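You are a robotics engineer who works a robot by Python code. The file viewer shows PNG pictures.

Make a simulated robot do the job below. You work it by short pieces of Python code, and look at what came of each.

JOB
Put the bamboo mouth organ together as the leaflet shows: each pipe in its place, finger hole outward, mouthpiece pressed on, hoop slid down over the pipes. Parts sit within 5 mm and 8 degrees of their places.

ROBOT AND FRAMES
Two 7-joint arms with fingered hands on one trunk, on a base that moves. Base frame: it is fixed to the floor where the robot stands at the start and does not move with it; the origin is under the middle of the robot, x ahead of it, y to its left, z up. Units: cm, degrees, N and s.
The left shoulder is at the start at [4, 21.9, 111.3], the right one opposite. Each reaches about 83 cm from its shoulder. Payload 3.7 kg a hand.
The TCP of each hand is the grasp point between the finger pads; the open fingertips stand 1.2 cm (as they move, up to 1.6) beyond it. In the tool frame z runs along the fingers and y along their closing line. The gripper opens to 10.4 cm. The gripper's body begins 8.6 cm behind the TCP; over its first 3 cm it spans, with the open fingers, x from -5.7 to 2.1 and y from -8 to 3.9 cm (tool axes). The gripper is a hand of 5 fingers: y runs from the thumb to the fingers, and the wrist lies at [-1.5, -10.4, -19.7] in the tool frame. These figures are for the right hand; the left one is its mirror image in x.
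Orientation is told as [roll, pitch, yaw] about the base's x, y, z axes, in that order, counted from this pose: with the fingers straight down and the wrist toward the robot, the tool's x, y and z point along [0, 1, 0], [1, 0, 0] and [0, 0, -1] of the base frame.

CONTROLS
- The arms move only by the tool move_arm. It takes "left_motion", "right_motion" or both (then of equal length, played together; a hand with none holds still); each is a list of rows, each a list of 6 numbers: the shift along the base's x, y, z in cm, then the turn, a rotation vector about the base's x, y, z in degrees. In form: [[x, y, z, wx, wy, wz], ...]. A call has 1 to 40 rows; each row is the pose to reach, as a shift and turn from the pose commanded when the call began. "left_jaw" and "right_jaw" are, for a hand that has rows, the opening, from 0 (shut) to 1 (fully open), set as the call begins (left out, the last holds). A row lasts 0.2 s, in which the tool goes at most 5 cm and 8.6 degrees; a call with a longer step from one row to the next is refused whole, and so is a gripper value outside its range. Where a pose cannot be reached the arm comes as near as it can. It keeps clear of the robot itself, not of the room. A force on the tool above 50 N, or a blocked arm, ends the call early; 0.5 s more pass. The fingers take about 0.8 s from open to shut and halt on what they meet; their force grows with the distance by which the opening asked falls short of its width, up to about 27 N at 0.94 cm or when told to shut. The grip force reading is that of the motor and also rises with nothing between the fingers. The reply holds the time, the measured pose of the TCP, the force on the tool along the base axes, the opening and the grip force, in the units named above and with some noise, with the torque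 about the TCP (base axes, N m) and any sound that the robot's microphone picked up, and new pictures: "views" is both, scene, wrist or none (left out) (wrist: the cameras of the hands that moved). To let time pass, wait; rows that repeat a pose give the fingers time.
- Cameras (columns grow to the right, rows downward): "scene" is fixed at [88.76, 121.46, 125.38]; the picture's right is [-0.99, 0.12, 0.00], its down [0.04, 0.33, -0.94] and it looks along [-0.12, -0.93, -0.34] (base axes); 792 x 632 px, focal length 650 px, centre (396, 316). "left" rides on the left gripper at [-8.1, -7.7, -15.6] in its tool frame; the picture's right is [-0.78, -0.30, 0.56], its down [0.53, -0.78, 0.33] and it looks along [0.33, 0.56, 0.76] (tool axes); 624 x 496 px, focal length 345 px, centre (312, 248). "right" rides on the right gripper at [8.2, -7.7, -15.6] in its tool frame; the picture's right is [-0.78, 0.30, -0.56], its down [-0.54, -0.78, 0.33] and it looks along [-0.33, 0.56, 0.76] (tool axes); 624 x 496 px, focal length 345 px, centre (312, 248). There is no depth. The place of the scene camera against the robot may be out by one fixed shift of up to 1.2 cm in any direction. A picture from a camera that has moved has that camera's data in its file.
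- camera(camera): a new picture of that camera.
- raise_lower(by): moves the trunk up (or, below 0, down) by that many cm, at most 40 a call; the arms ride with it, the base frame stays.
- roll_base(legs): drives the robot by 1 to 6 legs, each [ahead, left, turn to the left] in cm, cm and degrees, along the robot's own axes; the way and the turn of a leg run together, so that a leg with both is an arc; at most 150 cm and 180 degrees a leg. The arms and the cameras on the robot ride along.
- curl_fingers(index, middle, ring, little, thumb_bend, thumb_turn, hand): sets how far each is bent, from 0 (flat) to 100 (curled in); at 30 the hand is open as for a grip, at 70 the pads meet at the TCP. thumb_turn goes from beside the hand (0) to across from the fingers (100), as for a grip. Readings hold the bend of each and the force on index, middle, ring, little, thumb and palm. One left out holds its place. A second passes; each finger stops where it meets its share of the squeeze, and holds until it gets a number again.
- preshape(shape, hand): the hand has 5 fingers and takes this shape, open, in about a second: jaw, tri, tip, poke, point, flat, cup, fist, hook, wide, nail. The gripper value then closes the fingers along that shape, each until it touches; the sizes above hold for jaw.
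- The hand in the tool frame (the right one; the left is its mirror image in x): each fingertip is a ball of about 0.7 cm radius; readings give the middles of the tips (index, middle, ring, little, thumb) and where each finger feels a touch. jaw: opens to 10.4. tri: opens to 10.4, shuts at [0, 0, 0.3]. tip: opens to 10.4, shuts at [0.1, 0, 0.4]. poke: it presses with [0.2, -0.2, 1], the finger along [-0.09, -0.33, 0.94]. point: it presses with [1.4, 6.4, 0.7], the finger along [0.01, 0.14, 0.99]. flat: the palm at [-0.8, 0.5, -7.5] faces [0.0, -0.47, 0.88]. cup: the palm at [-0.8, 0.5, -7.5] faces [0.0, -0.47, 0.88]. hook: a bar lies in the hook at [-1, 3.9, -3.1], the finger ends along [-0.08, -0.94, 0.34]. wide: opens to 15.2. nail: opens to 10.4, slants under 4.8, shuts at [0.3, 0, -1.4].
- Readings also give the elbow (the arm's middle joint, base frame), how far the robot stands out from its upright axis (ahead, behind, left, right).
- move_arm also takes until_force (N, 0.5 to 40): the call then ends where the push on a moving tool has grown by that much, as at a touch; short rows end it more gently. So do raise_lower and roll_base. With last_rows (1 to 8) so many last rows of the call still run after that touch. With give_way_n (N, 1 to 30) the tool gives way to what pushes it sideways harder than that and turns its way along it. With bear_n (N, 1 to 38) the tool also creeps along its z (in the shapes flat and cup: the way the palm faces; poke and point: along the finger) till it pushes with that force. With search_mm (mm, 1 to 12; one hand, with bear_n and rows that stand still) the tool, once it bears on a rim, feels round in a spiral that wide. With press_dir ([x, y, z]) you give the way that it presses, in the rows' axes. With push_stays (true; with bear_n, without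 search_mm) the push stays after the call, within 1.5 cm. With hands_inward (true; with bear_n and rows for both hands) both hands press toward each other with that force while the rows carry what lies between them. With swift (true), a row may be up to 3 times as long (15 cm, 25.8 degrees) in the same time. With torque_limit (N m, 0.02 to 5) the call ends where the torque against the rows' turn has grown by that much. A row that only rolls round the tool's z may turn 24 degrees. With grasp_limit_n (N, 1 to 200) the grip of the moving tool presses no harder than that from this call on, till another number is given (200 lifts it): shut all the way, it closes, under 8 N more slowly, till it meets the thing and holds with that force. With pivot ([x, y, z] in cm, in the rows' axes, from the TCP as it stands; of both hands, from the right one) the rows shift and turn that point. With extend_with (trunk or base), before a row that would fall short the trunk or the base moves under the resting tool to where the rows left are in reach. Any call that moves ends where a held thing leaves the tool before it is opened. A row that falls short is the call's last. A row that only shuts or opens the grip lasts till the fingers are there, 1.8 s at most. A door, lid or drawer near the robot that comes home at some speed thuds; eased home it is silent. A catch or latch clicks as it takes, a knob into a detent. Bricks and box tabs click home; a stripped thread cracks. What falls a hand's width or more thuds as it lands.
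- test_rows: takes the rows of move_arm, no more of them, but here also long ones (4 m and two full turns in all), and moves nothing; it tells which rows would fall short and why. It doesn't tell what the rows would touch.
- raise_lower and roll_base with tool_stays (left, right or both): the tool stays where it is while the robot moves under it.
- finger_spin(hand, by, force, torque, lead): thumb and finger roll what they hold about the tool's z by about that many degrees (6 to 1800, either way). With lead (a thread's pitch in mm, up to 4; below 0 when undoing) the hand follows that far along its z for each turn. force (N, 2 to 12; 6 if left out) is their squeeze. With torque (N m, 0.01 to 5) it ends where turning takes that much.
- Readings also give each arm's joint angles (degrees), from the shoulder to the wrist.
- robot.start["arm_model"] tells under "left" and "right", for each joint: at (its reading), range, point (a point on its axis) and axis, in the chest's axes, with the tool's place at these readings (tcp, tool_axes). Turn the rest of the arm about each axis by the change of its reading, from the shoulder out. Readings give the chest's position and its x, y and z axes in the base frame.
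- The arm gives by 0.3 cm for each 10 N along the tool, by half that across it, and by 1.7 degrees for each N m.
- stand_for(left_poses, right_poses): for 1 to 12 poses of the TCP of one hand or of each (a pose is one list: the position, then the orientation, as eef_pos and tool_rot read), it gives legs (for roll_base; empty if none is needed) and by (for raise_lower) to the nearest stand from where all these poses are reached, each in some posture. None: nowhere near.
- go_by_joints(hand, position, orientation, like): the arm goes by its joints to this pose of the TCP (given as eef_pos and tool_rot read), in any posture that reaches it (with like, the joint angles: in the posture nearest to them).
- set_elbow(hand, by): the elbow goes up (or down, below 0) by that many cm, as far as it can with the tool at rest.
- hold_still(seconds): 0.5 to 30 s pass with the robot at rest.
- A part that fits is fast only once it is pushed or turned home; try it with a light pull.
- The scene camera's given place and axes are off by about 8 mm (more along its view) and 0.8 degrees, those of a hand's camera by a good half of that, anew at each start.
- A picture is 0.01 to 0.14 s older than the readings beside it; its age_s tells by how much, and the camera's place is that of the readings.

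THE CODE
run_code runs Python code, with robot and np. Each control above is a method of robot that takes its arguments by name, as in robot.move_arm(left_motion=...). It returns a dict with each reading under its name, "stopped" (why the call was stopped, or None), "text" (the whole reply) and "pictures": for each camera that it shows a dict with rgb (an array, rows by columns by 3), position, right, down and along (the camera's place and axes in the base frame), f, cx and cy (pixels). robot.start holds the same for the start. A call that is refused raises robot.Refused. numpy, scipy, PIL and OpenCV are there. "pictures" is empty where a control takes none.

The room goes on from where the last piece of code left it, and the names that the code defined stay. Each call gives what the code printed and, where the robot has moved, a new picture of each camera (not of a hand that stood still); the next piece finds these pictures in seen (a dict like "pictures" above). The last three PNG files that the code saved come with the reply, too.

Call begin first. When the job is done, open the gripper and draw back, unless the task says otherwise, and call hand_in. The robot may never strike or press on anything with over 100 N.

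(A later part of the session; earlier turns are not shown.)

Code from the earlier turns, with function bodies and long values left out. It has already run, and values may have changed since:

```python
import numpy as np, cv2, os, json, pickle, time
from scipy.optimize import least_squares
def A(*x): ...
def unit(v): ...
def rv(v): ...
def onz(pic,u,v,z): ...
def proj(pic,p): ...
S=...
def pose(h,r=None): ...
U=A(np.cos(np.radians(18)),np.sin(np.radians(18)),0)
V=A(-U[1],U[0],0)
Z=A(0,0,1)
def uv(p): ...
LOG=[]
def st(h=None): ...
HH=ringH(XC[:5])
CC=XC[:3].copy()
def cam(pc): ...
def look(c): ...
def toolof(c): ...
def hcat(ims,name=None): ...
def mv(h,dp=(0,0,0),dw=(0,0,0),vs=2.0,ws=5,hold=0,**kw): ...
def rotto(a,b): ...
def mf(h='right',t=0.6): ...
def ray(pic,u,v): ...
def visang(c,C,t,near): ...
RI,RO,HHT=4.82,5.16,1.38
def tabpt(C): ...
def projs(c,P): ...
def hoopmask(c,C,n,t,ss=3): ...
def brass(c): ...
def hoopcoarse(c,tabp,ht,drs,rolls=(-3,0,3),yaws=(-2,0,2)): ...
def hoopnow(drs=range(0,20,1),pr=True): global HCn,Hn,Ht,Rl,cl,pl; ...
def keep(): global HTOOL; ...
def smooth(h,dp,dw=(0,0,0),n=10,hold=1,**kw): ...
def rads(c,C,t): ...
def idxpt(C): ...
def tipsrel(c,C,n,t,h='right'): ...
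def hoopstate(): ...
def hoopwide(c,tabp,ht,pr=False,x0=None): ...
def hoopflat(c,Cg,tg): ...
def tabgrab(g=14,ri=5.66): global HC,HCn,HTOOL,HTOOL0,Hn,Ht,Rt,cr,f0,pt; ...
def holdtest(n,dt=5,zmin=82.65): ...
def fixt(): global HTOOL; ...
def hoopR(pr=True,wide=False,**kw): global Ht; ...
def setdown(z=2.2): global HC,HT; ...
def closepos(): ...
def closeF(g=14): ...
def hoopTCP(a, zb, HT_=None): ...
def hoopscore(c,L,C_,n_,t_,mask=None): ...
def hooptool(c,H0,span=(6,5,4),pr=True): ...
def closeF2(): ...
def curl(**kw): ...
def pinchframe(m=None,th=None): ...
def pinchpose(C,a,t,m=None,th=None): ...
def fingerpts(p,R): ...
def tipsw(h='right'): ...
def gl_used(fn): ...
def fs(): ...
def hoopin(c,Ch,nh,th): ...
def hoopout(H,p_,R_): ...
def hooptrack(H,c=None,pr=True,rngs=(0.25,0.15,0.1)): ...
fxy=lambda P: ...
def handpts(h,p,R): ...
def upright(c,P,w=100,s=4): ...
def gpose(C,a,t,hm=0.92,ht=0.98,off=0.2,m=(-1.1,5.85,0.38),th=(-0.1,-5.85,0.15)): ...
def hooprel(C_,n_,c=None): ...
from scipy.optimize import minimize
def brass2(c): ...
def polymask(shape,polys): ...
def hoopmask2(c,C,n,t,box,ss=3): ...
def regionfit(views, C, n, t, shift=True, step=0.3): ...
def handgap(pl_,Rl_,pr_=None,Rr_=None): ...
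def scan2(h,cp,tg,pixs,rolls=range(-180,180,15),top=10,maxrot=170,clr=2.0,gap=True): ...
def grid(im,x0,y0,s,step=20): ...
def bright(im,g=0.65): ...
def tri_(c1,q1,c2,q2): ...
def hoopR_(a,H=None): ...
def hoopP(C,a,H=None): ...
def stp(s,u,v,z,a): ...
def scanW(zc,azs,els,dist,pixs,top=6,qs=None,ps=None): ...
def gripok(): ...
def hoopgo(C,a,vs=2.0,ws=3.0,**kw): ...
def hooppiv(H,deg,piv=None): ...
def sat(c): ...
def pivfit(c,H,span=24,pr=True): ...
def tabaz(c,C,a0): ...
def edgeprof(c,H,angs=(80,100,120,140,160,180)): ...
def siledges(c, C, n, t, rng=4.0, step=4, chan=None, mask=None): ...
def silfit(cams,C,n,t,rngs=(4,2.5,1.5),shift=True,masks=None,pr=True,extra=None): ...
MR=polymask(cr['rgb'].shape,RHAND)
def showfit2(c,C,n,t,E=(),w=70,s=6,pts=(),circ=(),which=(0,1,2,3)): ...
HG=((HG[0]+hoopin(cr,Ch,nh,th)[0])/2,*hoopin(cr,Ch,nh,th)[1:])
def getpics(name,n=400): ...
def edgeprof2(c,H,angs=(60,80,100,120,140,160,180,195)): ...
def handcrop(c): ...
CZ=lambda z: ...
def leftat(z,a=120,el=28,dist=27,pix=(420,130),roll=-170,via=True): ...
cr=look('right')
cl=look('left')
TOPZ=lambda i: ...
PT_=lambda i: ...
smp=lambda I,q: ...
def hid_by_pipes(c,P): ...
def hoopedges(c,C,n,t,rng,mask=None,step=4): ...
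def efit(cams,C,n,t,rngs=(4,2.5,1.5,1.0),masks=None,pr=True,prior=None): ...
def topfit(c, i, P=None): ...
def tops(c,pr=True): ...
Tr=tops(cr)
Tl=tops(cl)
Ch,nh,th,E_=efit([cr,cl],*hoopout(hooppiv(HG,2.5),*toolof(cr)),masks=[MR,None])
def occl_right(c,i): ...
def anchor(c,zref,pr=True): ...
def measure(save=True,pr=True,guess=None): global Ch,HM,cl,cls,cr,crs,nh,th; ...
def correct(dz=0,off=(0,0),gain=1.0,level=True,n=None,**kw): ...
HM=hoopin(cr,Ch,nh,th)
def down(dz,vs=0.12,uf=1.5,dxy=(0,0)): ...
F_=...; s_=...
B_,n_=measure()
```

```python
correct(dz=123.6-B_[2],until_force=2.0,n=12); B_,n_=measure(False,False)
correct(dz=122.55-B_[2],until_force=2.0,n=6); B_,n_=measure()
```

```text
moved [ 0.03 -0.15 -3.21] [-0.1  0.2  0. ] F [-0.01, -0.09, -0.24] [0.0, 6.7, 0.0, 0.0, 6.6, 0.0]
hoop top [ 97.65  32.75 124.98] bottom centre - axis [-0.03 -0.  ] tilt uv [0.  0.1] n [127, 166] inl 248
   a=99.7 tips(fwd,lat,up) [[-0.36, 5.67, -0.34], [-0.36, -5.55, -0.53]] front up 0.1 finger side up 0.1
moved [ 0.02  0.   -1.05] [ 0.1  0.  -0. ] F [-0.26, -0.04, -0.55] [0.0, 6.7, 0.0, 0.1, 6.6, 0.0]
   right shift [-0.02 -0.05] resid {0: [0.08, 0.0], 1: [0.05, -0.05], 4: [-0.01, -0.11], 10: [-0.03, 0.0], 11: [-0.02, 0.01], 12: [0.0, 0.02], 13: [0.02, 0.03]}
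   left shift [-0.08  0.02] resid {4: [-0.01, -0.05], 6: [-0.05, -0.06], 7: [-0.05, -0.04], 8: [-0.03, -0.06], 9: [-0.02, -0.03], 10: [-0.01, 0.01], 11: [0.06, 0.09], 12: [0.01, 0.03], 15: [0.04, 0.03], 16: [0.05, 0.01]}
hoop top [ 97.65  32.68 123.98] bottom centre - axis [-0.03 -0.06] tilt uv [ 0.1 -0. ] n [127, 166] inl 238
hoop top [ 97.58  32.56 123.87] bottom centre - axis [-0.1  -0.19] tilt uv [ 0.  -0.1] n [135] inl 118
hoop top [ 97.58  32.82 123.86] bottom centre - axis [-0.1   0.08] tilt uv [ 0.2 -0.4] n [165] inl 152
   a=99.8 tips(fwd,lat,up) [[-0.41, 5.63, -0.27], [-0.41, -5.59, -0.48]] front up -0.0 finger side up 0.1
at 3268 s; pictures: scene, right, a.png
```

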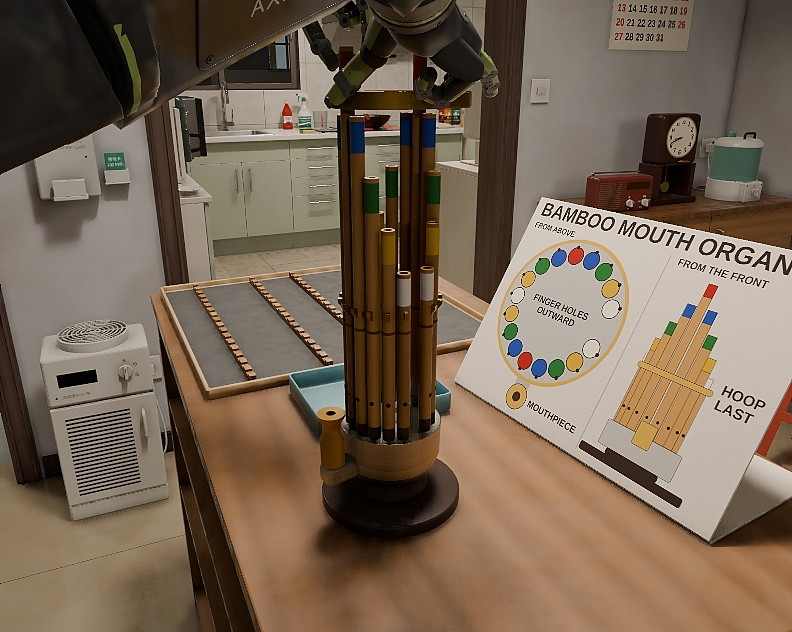

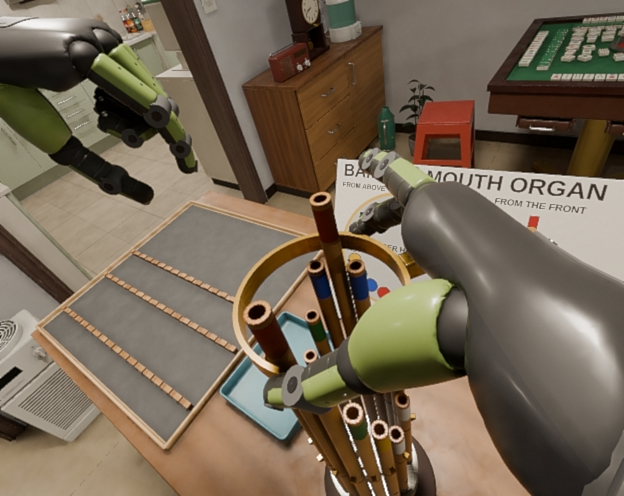

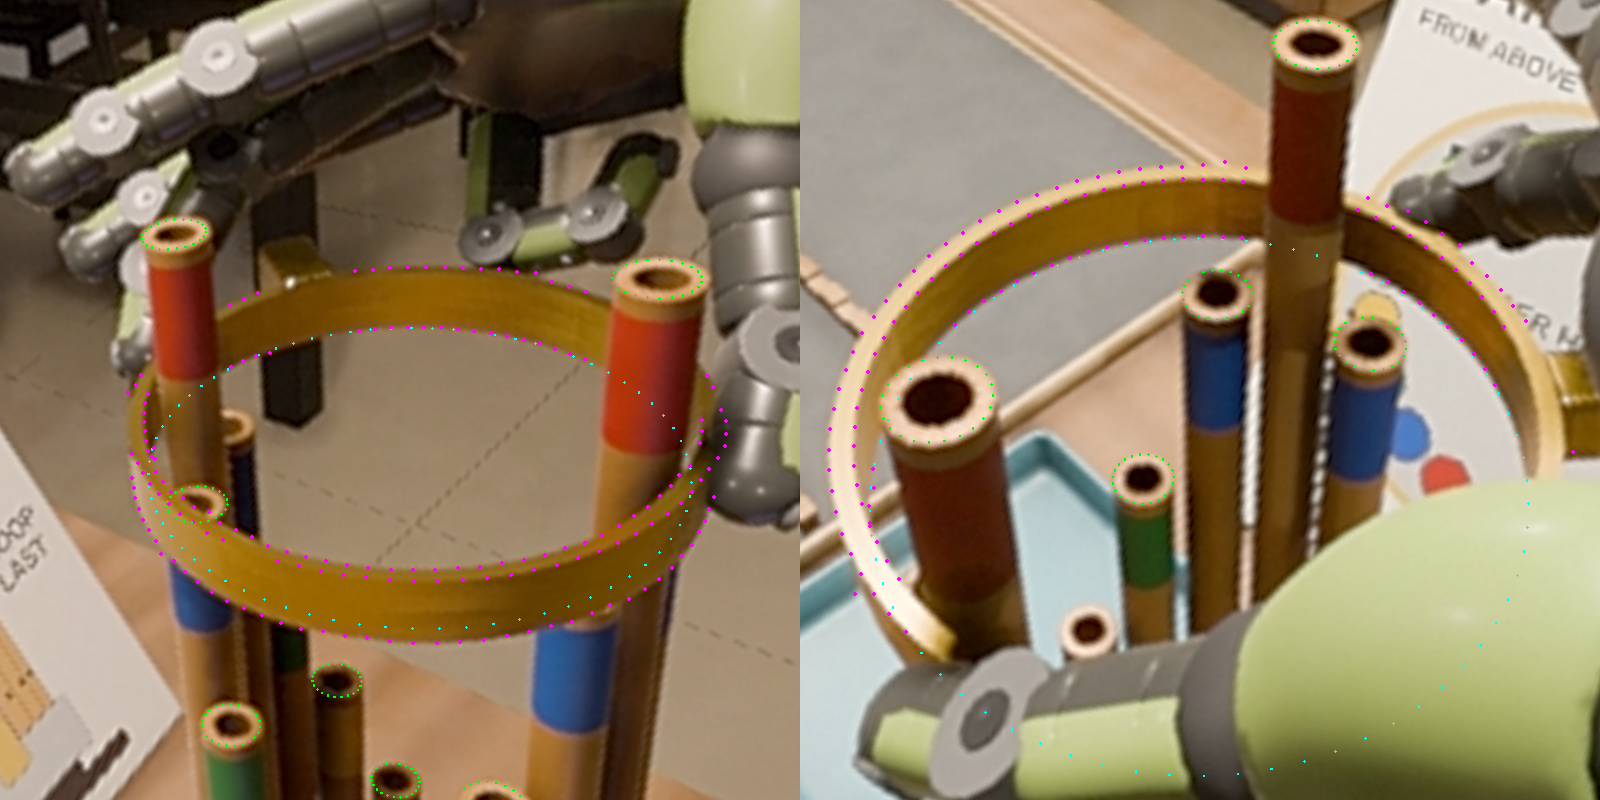

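```python
s_,F_=down(0.7,dxy=(0.03,0.02))
if not s_ and F_[2]<0.3: s_,F_=down(0.6)
B_,n_=measure()
```

```text
down 0.7 F [-0.03  0.18 -0.82] ff [0.0, 6.6, 0.0, 0.1, 6.6, 0.1] z 123.05
down 0.6 F [ 0.04 -0.36 -0.71] ff [0.0, 6.7, 0.0, 0.1, 6.5, 0.1] z 122.44
   right shift [0.13 0.04] resid {0: [0.05, -0.07], 4: [-0.04, -0.06], 10: [-0.04, -0.01], 11: [-0.03, 0.01], 12: [0.07, 0.07], 13: [0.04, 0.01]}
   left shift [-0.1   0.01] resid {4: [0.01, -0.04], 5: [-0.03, -0.04], 6: [-0.03, -0.04], 7: [-0.03, -0.03], 8: [-0.01, -0.05], 9: [-0.01, -0.01], 10: [0.01, 0.03], 11: [0.01, 0.03], 12: [0.03, 0.04], 14: [0.08, 0.07], 16: [-0.04, 0.05]}
hoop top [ 97.7  32.8 122.6] bottom centre - axis [0.01 0.05] tilt uv [0.3 0.1] n [88, 163] inl 211
hoop top [ 97.64  32.76 122.47] bottom centre - axis [-0.04 -0.02] tilt uv [0.2 1.5] n [94] inl 83
hoop top [ 97.66  32.89 122.52] bottom centre - axis [-0.02  0.15] tilt uv [ 0.1 -0.3] n [166] inl 158
   a=99.7 tips(fwd,lat,up) [[-0.3, 5.73, -0.4], [-0.3, -5.49, -0.58]] front up 0.0 finger side up 0.3
at 3273 s; pictures: scene, right, a.png
```

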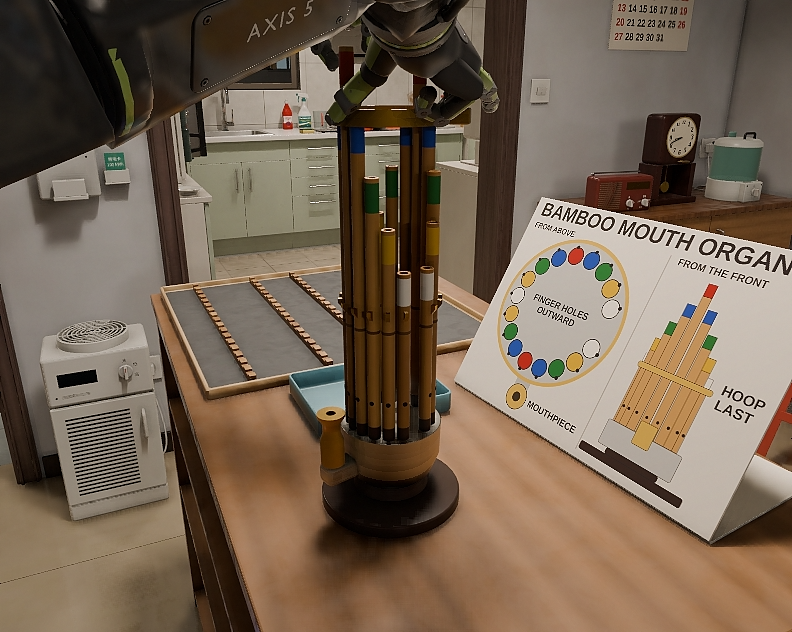

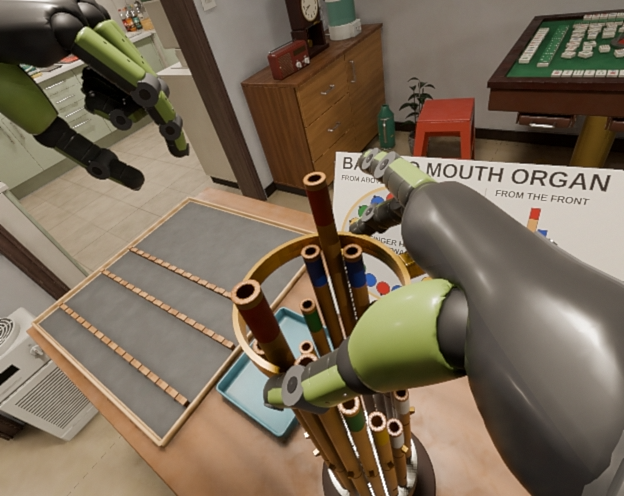

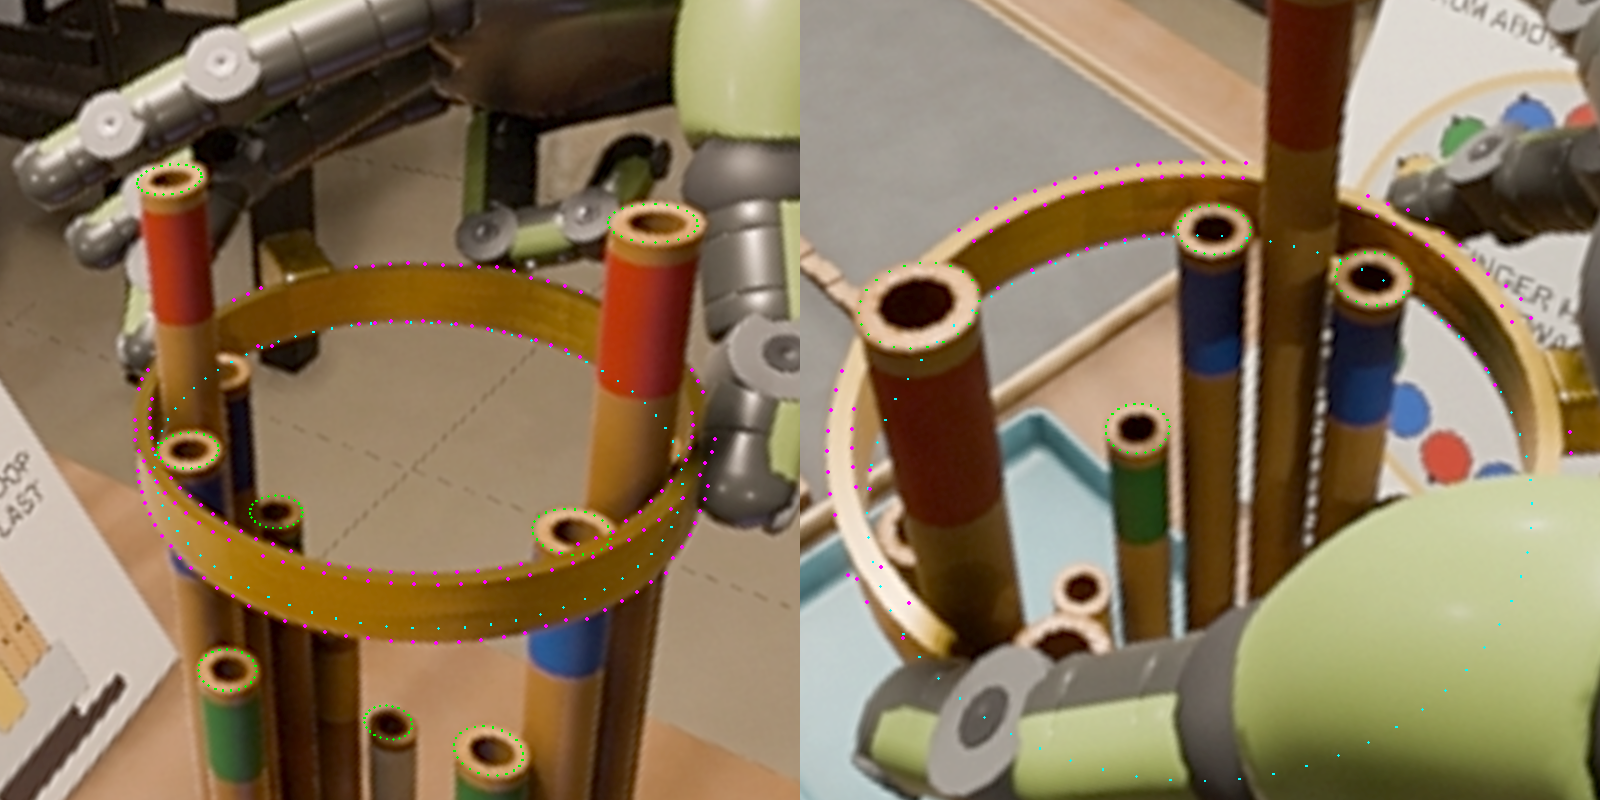

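```python
for k in range(2):
    s_,F_=down(1.3,vs=0.2,dxy=(0,-0.02)); print(S['last'].get('right_touch'))
    if s_ or F_[2]>0.3: break
else:
    leftat(118,el=30); B_,n_=measure(False,False)
    correct(dz=117.55-B_[2],until_force=2.0,n=6)
B_,n_=measure()
```

```text
down 1.3 F [-0.31  0.05 -0.93] ff [0.0, 6.6, 0.0, 0.0, 6.7, 0.0] z 121.23
[None, [-1.17, 6.47, 0.14], None, None, [0.5, -3.59, -0.18]]
down 1.3 F [-0.1  -0.22 -0.45] ff [0.0, 6.6, 0.0, 0.0, 6.7, 0.0] z 119.89
[None, [-1.09, 6.51, 0.2], None, None, [0.44, -3.64, -0.26]]
left to [ 95.  18. 119.] gap 10.8 radius 12.3
hoop top [ 97.62  32.65 120.02] bottom centre - axis [-0.08 -0.1 ] tilt uv [0.5 0.1] n [55, 140] inl 160
   a=99.8 tips(fwd,lat,up) [[-0.34, 5.68, -0.39], [-0.34, -5.54, -0.51]] front up 0.0 finger side up 0.6
moved [ 0.07  0.1  -1.08] [ 0.3 -0.5  0. ] F [-0.29, -0.3, -0.45] [0.0, 6.6, 0.0, 0.1, 6.6, 0.0]
   right shift [0.07 0.02] resid {3: [0.0, -0.1], 4: [-0.02, -0.0], 10: [-0.04, -0.02], 11: [-0.0, -0.01], 12: [0.08, 0.08], 13: [0.03, 0.03], 14: [0.01, 0.03]}
   left shift [-0.04 -0.04] resid {5: [0.01, -0.06], 7: [-0.06, -0.01], 8: [-0.03, -0.0], 9: [-0.03, 0.03], 11: [0.03, 0.04], 12: [0.15, -0.09], 16: [0.07, 0.03]}
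hoop top [ 97.79  32.71 118.91] bottom centre - axis [ 0.12 -0.03] tilt uv [-0.3 -0.1] n [59, 142] inl 161
hoop top [ 97.74  32.66 118.91] bottom centre - axis [ 0.08 -0.08] tilt uv [-0.9 -0.5] n [63] inl 55
hoop top [ 97.74  32.86 118.8 ] bottom centre - axis [0.07 0.12] tilt uv [-0.6 -0.4] n [142] inl 126
   a=99.8 tips(fwd,lat,up) [[-0.34, 5.67, -0.37], [-0.34, -5.55, -0.51]] front up -0.0 finger side up -0.3
at 3281 s; pictures: scene, right, left, a.png
```

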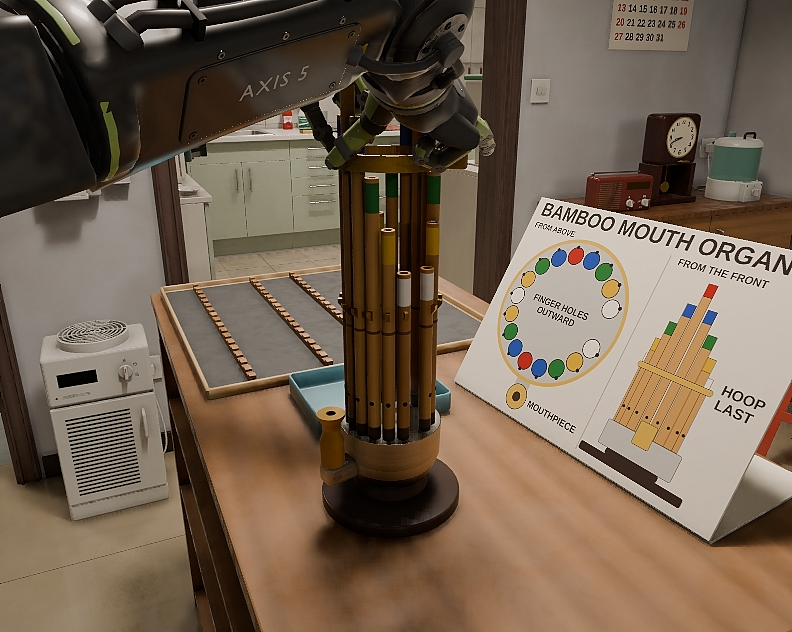

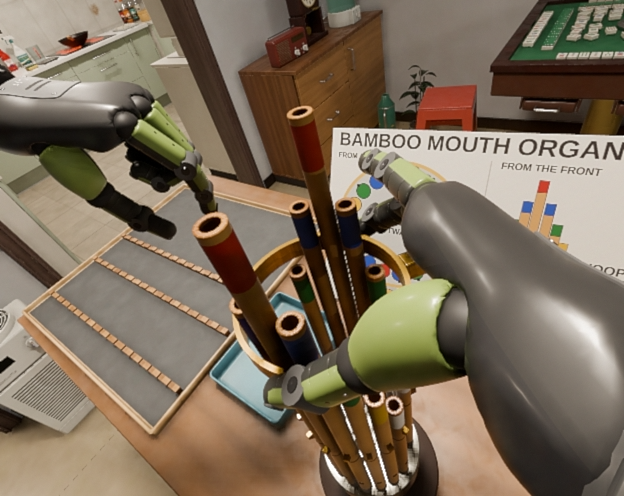

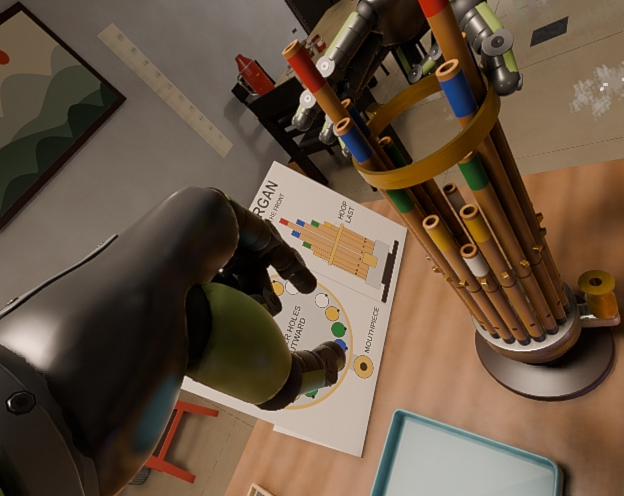

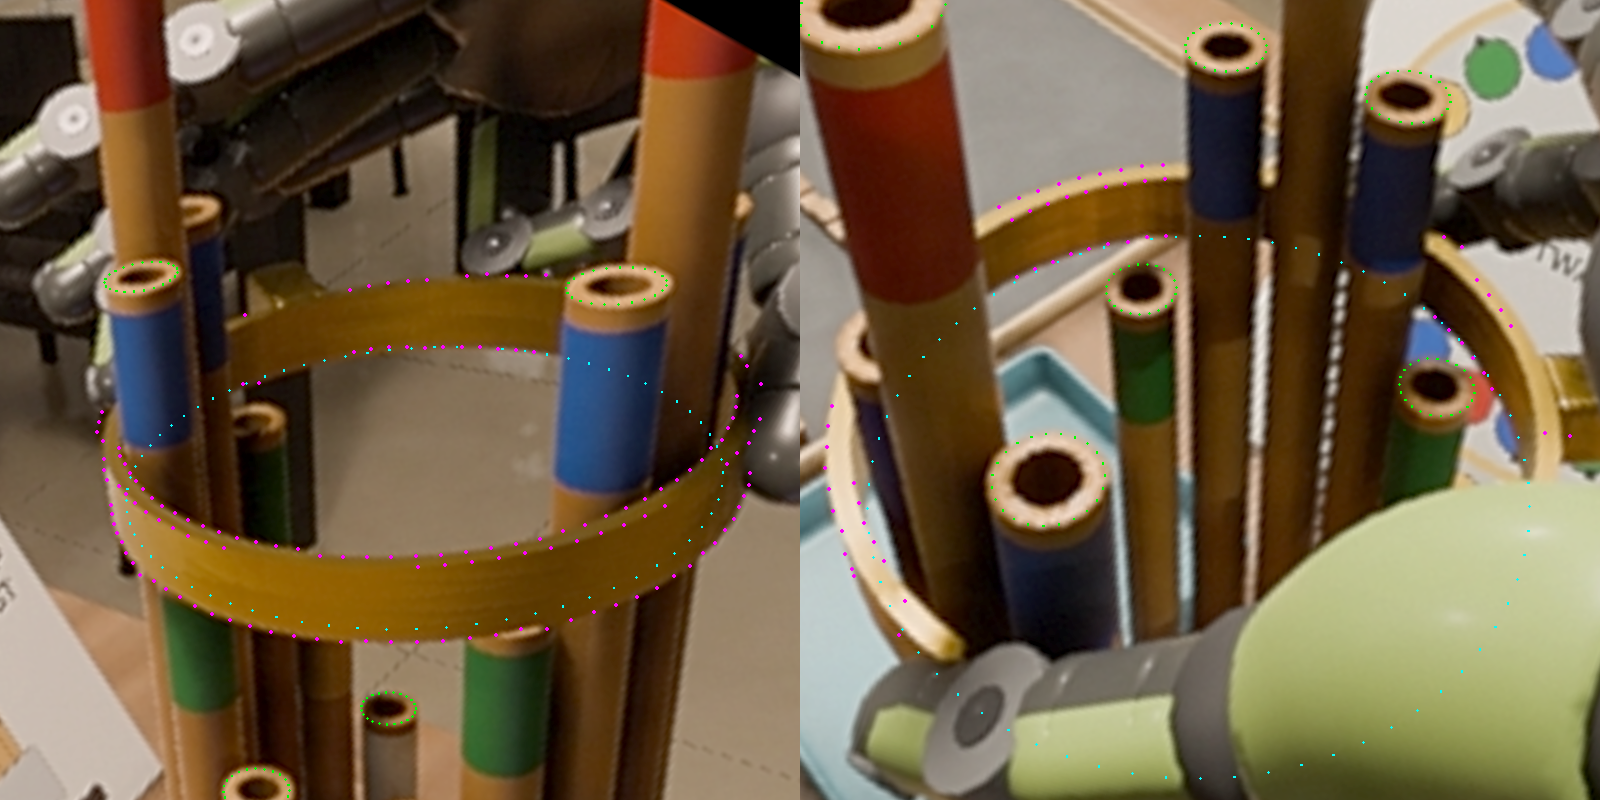

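```python
correct(dz=-0.12,gain=0.8,level=False,n=3); B_,n_=measure(False,False)
off_=uv(B_)[:2]-uv(CC)[:2]
if np.linalg.norm(off_)<0.1:
    s_,F_=down(0.6,dxy=tuple(-0.5*off_))
    if not s_ and F_[2]<0.3: s_,F_=down(0.5)
B_,n_=measure()
```

```text
moved [-0.1   0.03 -0.12] [-0.  0.  0.] F [0.1, -0.13, -0.56] [0.1, 6.6, 0.1, 0.0, 6.6, 0.0]
hoop top [ 97.69  32.81 118.81] bottom centre - axis [0.02 0.06] tilt uv [-0.4 -0.1] n [52, 141] inl 154
   a=99.8 tips(fwd,lat,up) [[-0.36, 5.67, -0.35], [-0.36, -5.55, -0.5]] front up -0.0 finger side up -0.4
down 0.6 F [-0.25 -0.02 -0.72] ff [0.1, 6.6, 0.1, 0.1, 6.6, 0.0] z 118.15
down 0.5 F [ 0.13  0.08 -0.42] ff [0.1, 6.5, 0.0, 0.0, 6.6, 0.1] z 117.58
   right shift [0.1  0.02] resid {3: [-0.0, -0.1], 4: [0.0, 0.02], 10: [-0.03, -0.02], 11: [-0.01, 0.0], 12: [0.12, 0.09], 13: [0.05, 0.03], 14: [-0.01, 0.03]}
   left shift [ 0.01 -0.09] resid {5: [0.0, -0.08], 7: [-0.06, -0.03], 8: [-0.03, -0.03], 9: [-0.03, 0.0], 10: [-0.0, 0.04], 11: [0.03, 0.03], 12: [0.12, -0.07], 15: [0.05, 0.03]}
hoop top [ 97.62  32.72 117.71] bottom centre - axis [-0.04 -0.02] tilt uv [-0.6 -0.1] n [48, 135] inl 148
hoop top [ 97.58  32.73 117.62] bottom centre - axis [-0.07 -0.05] tilt uv [-1.4  1.5] n [51] inl 46
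hoop top [ 97.52  32.89 117.57] bottom centre - axis [-0.15  0.15] tilt uv [-0.5 -0.5] n [131] inl 123
   a=99.8 tips(fwd,lat,up) [[-0.34, 5.7, -0.35], [-0.34, -5.52, -0.55]] front up -0.0 finger side up -0.6
at 3286 s; pictures: scene, right, a.png
```

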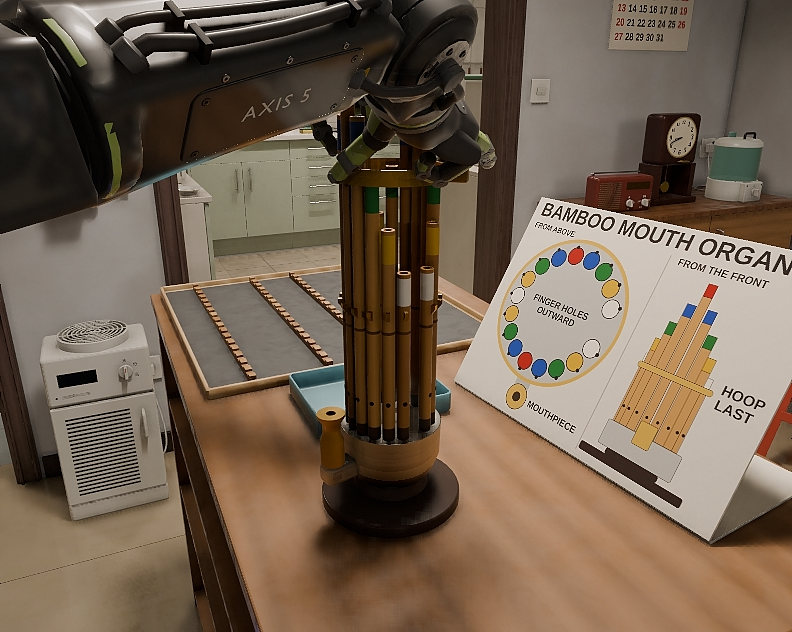

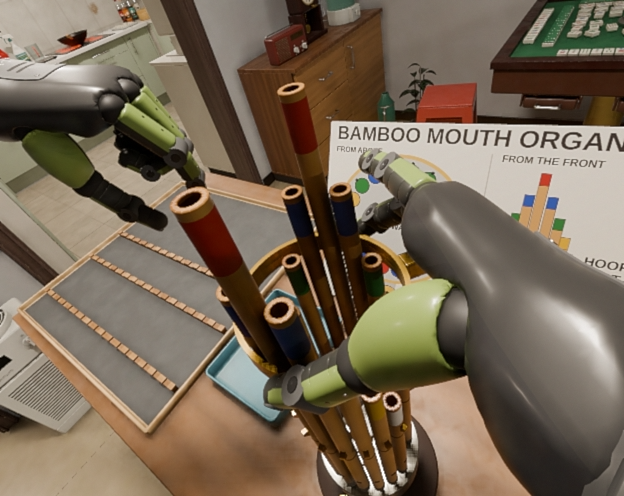

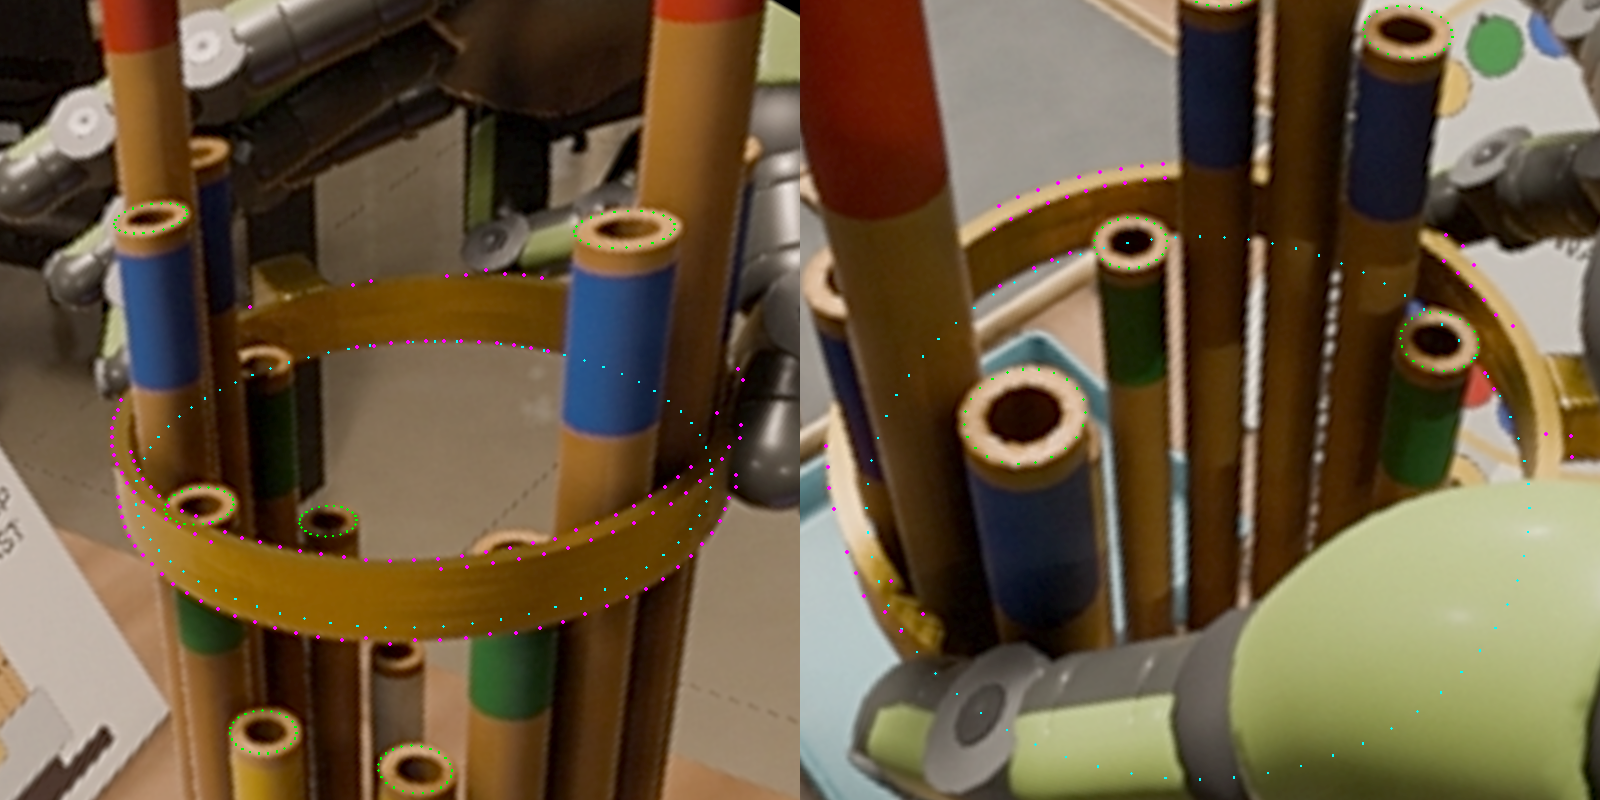

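```python
for k in range(2):
    s_,F_=down(1.15,vs=0.2,dxy=(0.01,0.0)); print(S['last'].get('right_touch'))
    if s_ or F_[2]>0.3: break
else:
    B_,n_=measure(False,False)
    correct(dz=113.1-B_[2],gain=0.8,until_force=2.0,n=6)
B_,n_=measure(); st('right')
```

```text
down 1.15 F [-0.25 -0.08 -0.53] ff [0.0, 6.6, 0.0, 0.0, 6.6, 0.0] z 116.29
[None, [-1.1, 6.48, 0.16], None, None, [0.49, -3.67, -0.24]]
down 1.15 F [-0.11  0.33 -0.8 ] ff [0.1, 6.6, 0.1, 0.0, 6.6, 0.0] z 115.4
[None, [-1.07, 6.56, 0.16], None, None, [0.4, -3.6, -0.23]]
hoop top [ 97.77  32.86 115.45] bottom centre - axis [0.11 0.11] tilt uv [-0.8 -0.2] n [20, 140] inl 146
   a=99.8 tips(fwd,lat,up) [[-0.29, 5.7, -0.28], [-0.29, -5.52, -0.51]] front up -0.0 finger side up -0.8
moved [-0.07 -0.09 -0.99] [-0.4  0.7  0. ] F [0.01, 0.02, -0.7] [0.0, 6.6, 0.0, 0.0, 6.5, 0.0]
   right shift [0.13 0.16] resid {2: [-0.02, -0.21], 3: [-0.01, -0.06], 10: [-0.02, -0.01], 11: [0.08, 0.06], 13: [0.13, 0.06], 14: [0.01, 0.03], 15: [-0.02, 0.02]}
   left shift [ 0.01 -0.09] resid {5: [-0.0, -0.07], 6: [-0.03, -0.03], 8: [-0.02, -0.02], 10: [-0.02, 0.02], 11: [0.01, 0.03], 12: [0.12, -0.07], 15: [0.03, 0.03], 16: [0.01, 0.01]}
hoop top [ 97.56  32.81 114.23] bottom centre - axis [-0.12  0.07] tilt uv [ 0.2 -0.3] n [15, 140] inl 146
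hoop top [ 97.46  32.31 114.29] bottom centre - axis [-0.26 -0.43] tilt uv [ 1.7 -0.2] n [19] inl 18
hoop top [ 97.55  32.82 114.22] bottom centre - axis [-0.13  0.08] tilt uv [ 0.2 -0.3] n [141] inl 133
   a=99.8 tips(fwd,lat,up) [[-0.09, 5.69, -0.21], [-0.09, -5.53, -0.46]] front up -0.4 finger side up 0.1
right uv [ 98.83  33.57 114.22] rpy [50.4 -6.8 15.9] F [ 0.1  0.1 -0.2] op 12.62 q [ 74  76 -69  99 134 -48   5] elb [134.  61. 121.]
at 3293 s; pictures: scene, right, a.png
```

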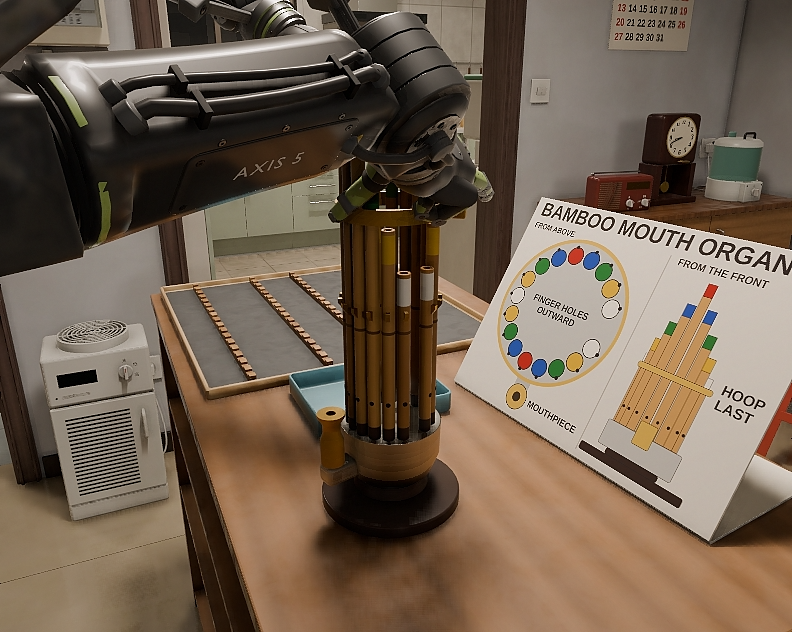

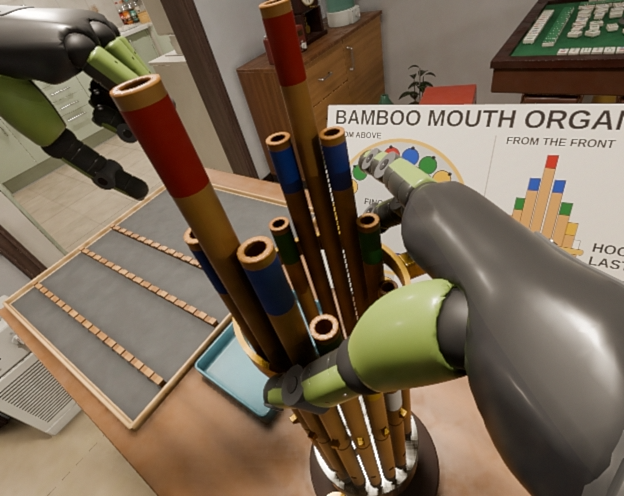

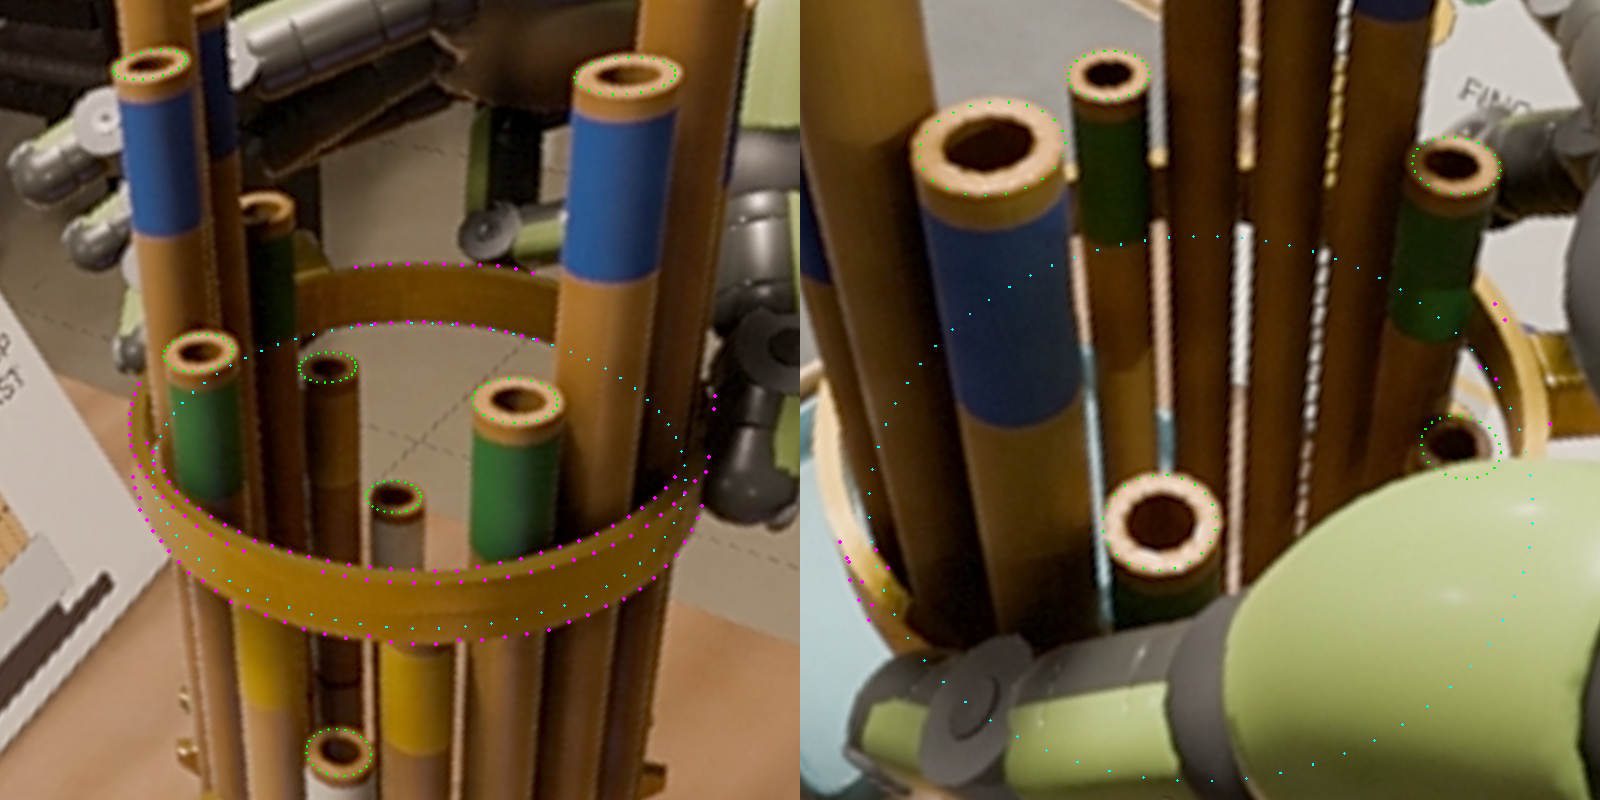

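```python
def anchor3(c,pr=False,wz=None):
    c1,o=anchor(c,toolof(c)[0][2] if c['cam']=='right' else wz,False); Q={i:proj(c1,P_) for i,P_ in o.items()}; ids=list(Q)
    Pn=np.array([PT_(i) for i in ids]); Qn=np.array([Q[i] for i in ids]); dep=(Pn-c['position'])@c['along']; ctr=Pn.mean(0)
    def mk(x):
        Rq=rv(x[3:]); return dict(c,position=c['position']+x[:3],right=Rq@c['right'],down=Rq@c['down'],along=Rq@c['along'])
    f=lambda x:np.r_[((projs(mk(x),Pn)-Qn)*dep[:,None]/345/0.035).ravel(),x[:3]/0.3,x[3:]/0.35]
    so=least_squares(f,np.zeros(6),loss='soft_l1'); c2=mk(so.x); res={i:(onz(c2,*Q[i],TOPZ(i))-PT_(i)) for i in ids} if False else None
    def hit(q,z): o_,d_=ray(c2,*q); return o_+d_*(z-o_[2])/d_[2]
    if pr: print('  ',c['cam'],'dpos',uv(so.x[:3]),'drot',so.x[3:].round(2),'resid',{i:uv(hit(Q[i],TOPZ(i))-PT_(i))[:2].round(2).tolist() for i in ids})
    return c2
PRs=[e for e in LOG[-40:] if e.get('cam') in('right','left')]
pairs=[(a_,b_) for a_,b_ in zip(PRs[:-1],PRs[1:]) if a_['cam']=='right' and b_['cam']=='left' and toolof(a_)[0][2]>110 and uv(toolof(a_)[0])[1]>30]
HS=[]
for a_,b_ in pairs:
    z_=toolof(a_)[0][2]; print('z %.1f'%z_)
    if z_<121: continue
    a2=anchor3(a_,True); b2=anchor3(b_,True,z_)
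    C_,n_,t_,E=efit([a2,b2],*hoopout(hooppiv(HG,2.5),*toolof(a2)),rngs=(4,2.5,1.5,1),masks=[MR,None]); HS.append(hoopin(a2,C_,n_,t_)); print('     ',HS[-1][0].round(2),HS[-1][1].round(3))
```

```text
z 130.3
   no tops in right
Traceback (most recent call last):
  File "code390", line 17, in <module>
    a2=anchor3(a_,True); b2=anchor3(b_,True,z_)
  File "code390", line 3, in anchor3
    Pn=np.array([PT_(i) for i in ids]); Qn=np.array([Q[i] for i in ids]); dep=(Pn-c['position'])@c['along']; ctr=Pn.mean(0)
                                                                               ~~^~~~~~~~~~~~~~
ValueError: operands could not be broadcast together with shapes (0,) (3,)
at 3293 s; pictures: none, as the robot has not moved
```

```python
HS=[]
for a_,b_ in pairs:
    a_,b_=cam(a_),cam(b_); z_=toolof(a_)[0][2]
    if z_<117: continue
    print('z %.1f'%z_)
    a2=anchor3(a_,True); b2=anchor3(b_,True,z_)
    C_,n_,t_,E=efit([a2,b2],*hoopout(hooppiv(HG,2.5),*toolof(a2)),rngs=(4,2.5,1.5,1),masks=[MR,None]); HS.append(hoopin(a2,C_,n_,t_)); print('     ',HS[-1][0].round(2),HS[-1][1].round(3))
```

```text
z 130.3
   right dpos [-0.03  0.09  0.02] drot [-0.1   0.12  0.67] resid {0: [-0.02, 0.01], 1: [-0.02, -0.02], 2: [0.02, -0.0], 3: [0.0, -0.01], 11: [-0.01, -0.01], 12: [0.0, 0.02], 16: [0.03, 0.02]}
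   left dpos [ 0.3   0.02 -0.01] drot [0.11 0.1  0.52] resid {4: [0.0, 0.0], 5: [-0.01, 0.0], 6: [-0.01, -0.0], 7: [-0.02, -0.0], 8: [-0.0, -0.03], 9: [0.01, -0.0], 10: [0.01, -0.01], 11: [0.01, 0.02], 16: [0.02, 0.02]}
hoop top [ 97.84  32.8  130.55] bottom centre - axis [0.16 0.01] tilt uv [0.1 1.8] n [152, 192] inl 296
      [0.27 1.4  0.39] [ 0.77  0.12 -0.63]
z 130.3
   right dpos [-0.01  0.06  0.03] drot [-0.08  0.15  0.59] resid {0: [-0.02, 0.01], 1: [-0.02, -0.02], 2: [0.02, -0.01], 3: [-0.0, -0.0], 11: [-0.02, -0.01], 12: [0.01, 0.01], 16: [0.04, 0.02]}
   left dpos [ 0.3   0.02 -0.  ] drot [0.1  0.1  0.52] resid {4: [0.0, 0.01], 5: [-0.01, -0.0], 6: [-0.02, -0.0], 7: [-0.02, -0.0], 8: [0.0, -0.03], 9: [0.0, -0.0], 10: [0.01, -0.01], 11: [0.01, 0.02], 16: [0.02, 0.02]}
hoop top [ 97.84  32.8  130.56] bottom centre - axis [0.16 0.01] tilt uv [0.1 1.8] n [151, 192] inl 300
      [0.27 1.4  0.39] [ 0.77  0.12 -0.63]
z 129.3
   right dpos [-0.08  0.09  0.  ] drot [-0.14  0.15  0.5 ] resid {0: [-0.01, 0.0], 1: [0.01, 0.01], 2: [0.0, -0.02], 10: [-0.03, -0.01], 11: [-0.01, -0.01], 12: [0.02, 0.01], 16: [0.02, 0.01]}
   left dpos [0.32 0.06 0.01] drot [0.07 0.03 0.61] resid {5: [-0.03, -0.0], 6: [-0.02, -0.01], 7: [-0.02, 0.0], 8: [0.01, -0.03], 9: [0.01, -0.01], 10: [0.02, -0.01], 11: [0.01, -0.0], 12: [-0.0, 0.04], 15: [-0.0, 0.01], 16: [0.01, 0.04]}
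hoop top [ 97.63  32.68 129.49] bottom centre - axis [-0.05 -0.06] tilt uv [-0.4 -0.3] n [152, 202] inl 298
      [0.28 1.41 0.39] [ 0.77  0.12 -0.63]
z 128.0
   right dpos [-0.03  0.15  0.06] drot [-0.03  0.17  0.66] resid {0: [-0.0, 0.01], 1: [0.01, -0.0], 2: [0.0, -0.03], 4: [0.0, -0.01], 10: [-0.01, 0.0], 11: [-0.01, -0.0], 12: [-0.0, 0.01], 13: [0.02, 0.01]}
   left dpos [ 0.32  0.03 -0.01] drot [0.08 0.1  0.52] resid {4: [-0.03, 0.02], 5: [-0.01, -0.01], 6: [-0.01, -0.01], 7: [-0.02, -0.01], 8: [0.01, -0.04], 9: [0.01, -0.01], 10: [0.02, 0.0], 11: [0.01, 0.01], 12: [0.0, 0.03], 15: [0.01, 0.01], 16: [-0.01, 0.04]}
hoop top [ 97.64  32.88 128.2 ] bottom centre - axis [-0.04  0.14] tilt uv [-0.2 -0.2] n [151, 196] inl 277
      [0.26 1.42 0.46] [ 0.77  0.12 -0.63]
z 124.8
   right dpos [-0.    0.14  0.04] drot [-0.12 -0.05  0.59] resid {0: [0.0, 0.01], 1: [-0.0, -0.02], 4: [0.0, -0.03], 10: [-0.02, 0.01], 11: [0.01, -0.01], 12: [0.0, 0.01], 13: [0.01, 0.02]}
   left dpos [0.31 0.07 0.  ] drot [0.04 0.03 0.57] resid {4: [-0.01, 0.01], 5: [-0.01, -0.03], 6: [-0.02, -0.01], 7: [-0.01, 0.0], 8: [0.01, -0.03], 9: [0.01, -0.01], 10: [0.02, 0.01], 12: [0.0, 0.02], 15: [0.01, 0.01], 16: [-0.0, 0.03]}
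hoop top [ 97.64  32.73 124.99] bottom centre - axis [-0.04 -0.01] tilt uv [-0. -0.] n [135, 168] inl 252
      [0.26 1.42 0.43] [ 0.77  0.12 -0.63]
z 123.9
   right dpos [-0.04  0.19 -0.03] drot [-0.14  0.09  0.56] resid {0: [0.01, 0.01], 1: [-0.01, -0.02], 4: [0.0, -0.02], 10: [-0.01, -0.0], 11: [-0.01, 0.01], 12: [0.01, 0.01], 13: [0.01, 0.01]}
   left dpos [ 0.31  0.04 -0.01] drot [0.1  0.06 0.59] resid {4: [-0.02, 0.01], 6: [-0.02, -0.01], 7: [-0.02, -0.01], 8: [0.01, -0.04], 9: [0.01, -0.02], 10: [0.02, -0.0], 11: [0.07, 0.07], 12: [-0.01, 0.0], 15: [-0.01, 0.02], 16: [0.0, 0.03]}
hoop top [ 97.64  32.69 123.98] bottom centre - axis [-0.05 -0.05] tilt uv [ 0.2 -0.2] n [129, 165] inl 256
      [0.26 1.43 0.45] [ 0.77  0.12 -0.63]
z 122.4
   right dpos [-0.07  0.12  0.07] drot [-0.08  0.18  0.4 ] resid {0: [0.01, -0.0], 4: [-0.0, -0.02], 10: [-0.02, -0.0], 11: [-0.03, -0.01], 12: [0.03, 0.01], 13: [0.01, 0.01]}
   left dpos [0.2  0.01 0.03] drot [ 0.07 -0.05  0.34] resid {4: [-0.02, 0.01], 5: [-0.04, -0.01], 6: [-0.02, -0.02], 7: [-0.01, -0.02], 8: [0.02, -0.05], 9: [0.02, -0.02], 10: [0.02, 0.01], 11: [0.01, 0.01], 12: [-0.0, 0.03], 14: [0.06, 0.05], 16: [-0.06, 0.04]}
hoop top [ 97.68  32.79 122.62] bottom centre - axis [-0.01  0.04] tilt uv [ 0.3 -0.1] n [93, 164] inl 224
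      [0.25 1.4  0.38] [ 0.77  0.12 -0.63]
z 119.9
   right dpos [-0.06  0.12  0.03] drot [-0.11  0.09  0.5 ] resid {3: [-0.01, -0.05], 4: [0.01, 0.01], 10: [-0.01, -0.01], 11: [0.0, -0.02], 12: [0.01, 0.02], 13: [0.01, 0.01], 14: [-0.01, 0.05]}
   left dpos [0.37 0.12 0.02] drot [0.11 0.09 0.86] resid {5: [-0.01, -0.0], 6: [-0.02, -0.0], 7: [-0.02, 0.0], 8: [0.01, -0.01], 9: [0.02, 0.0], 10: [-0.02, -0.11], 11: [0.01, 0.02], 12: [-0.01, 0.04], 16: [0.02, 0.01]}
hoop top [ 97.59  32.63 120.02] bottom centre - axis [-0.1  -0.11] tilt uv [ 0.4 -0.2] n [61, 143] inl 174
      [0.25 1.43 0.42] [ 0.77  0.11 -0.63]
z 118.8
   right dpos [-0.07  0.1   0.05] drot [-0.04  0.04  0.33] resid {3: [0.02, -0.05], 4: [-0.01, 0.01], 10: [-0.01, -0.01], 11: [-0.0, -0.03], 12: [0.02, 0.01], 13: [0.01, 0.02], 14: [-0.0, 0.04]}
   left dpos [0.26 0.07 0.01] drot [0.11 0.03 0.58] resid {5: [-0.01, -0.0], 7: [-0.03, -0.01], 8: [0.0, -0.02], 9: [0.0, 0.0], 11: [0.0, 0.01], 12: [-0.0, 0.01], 16: [0.02, 0.01]}
hoop top [ 97.79  32.7  118.92] bottom centre - axis [ 0.12 -0.04] tilt uv [-0.5 -0.3] n [59, 142] inl 177
      [0.25 1.42 0.41] [ 0.77  0.11 -0.63]
z 118.7
   right dpos [-0.02  0.09  0.01] drot [-0.09  0.04  0.36] resid {3: [0.01, -0.04], 4: [-0.0, 0.01], 10: [-0.0, -0.01], 11: [-0.01, -0.02], 12: [0.02, 0.02], 13: [0.02, 0.01], 14: [-0.02, 0.04]}
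   left dpos [0.31 0.08 0.01] drot [0.09 0.07 0.67] resid {5: [-0.02, -0.02], 7: [-0.02, 0.0], 8: [0.01, -0.02], 9: [0.01, 0.0], 11: [0.0, 0.01], 12: [-0.02, 0.04], 16: [0.02, 0.01]}
hoop top [ 97.66  32.79 118.81] bottom centre - axis [-0.01  0.05] tilt uv [-0.4 -0.4] n [55, 140] inl 163
      [0.25 1.41 0.41] [ 0.77  0.11 -0.63]
z 117.6
   right dpos [-0.09  0.11  0.06] drot [-0.05  0.01  0.31] resid {3: [0.01, -0.05], 4: [0.0, 0.01], 10: [-0.0, -0.02], 11: [-0.01, -0.01], 12: [0.02, 0.01], 13: [0.02, 0.02], 14: [-0.02, 0.05]}
   left dpos [0.18 0.11 0.01] drot [0.15 0.01 0.51] resid {5: [-0.02, -0.01], 7: [-0.04, -0.01], 8: [0.01, -0.02], 9: [0.0, -0.01], 10: [0.01, 0.02], 11: [0.01, 0.02], 12: [-0.03, 0.03], 15: [0.01, 0.02]}
hoop top [ 97.62  32.71 117.72] bottom centre - axis [-0.04 -0.03] tilt uv [-0.7 -0.4] n [53, 136] inl 153
      [0.26 1.4  0.41] [ 0.77  0.12 -0.63]
at 3293 s; pictures: none, as the robot has not moved
```

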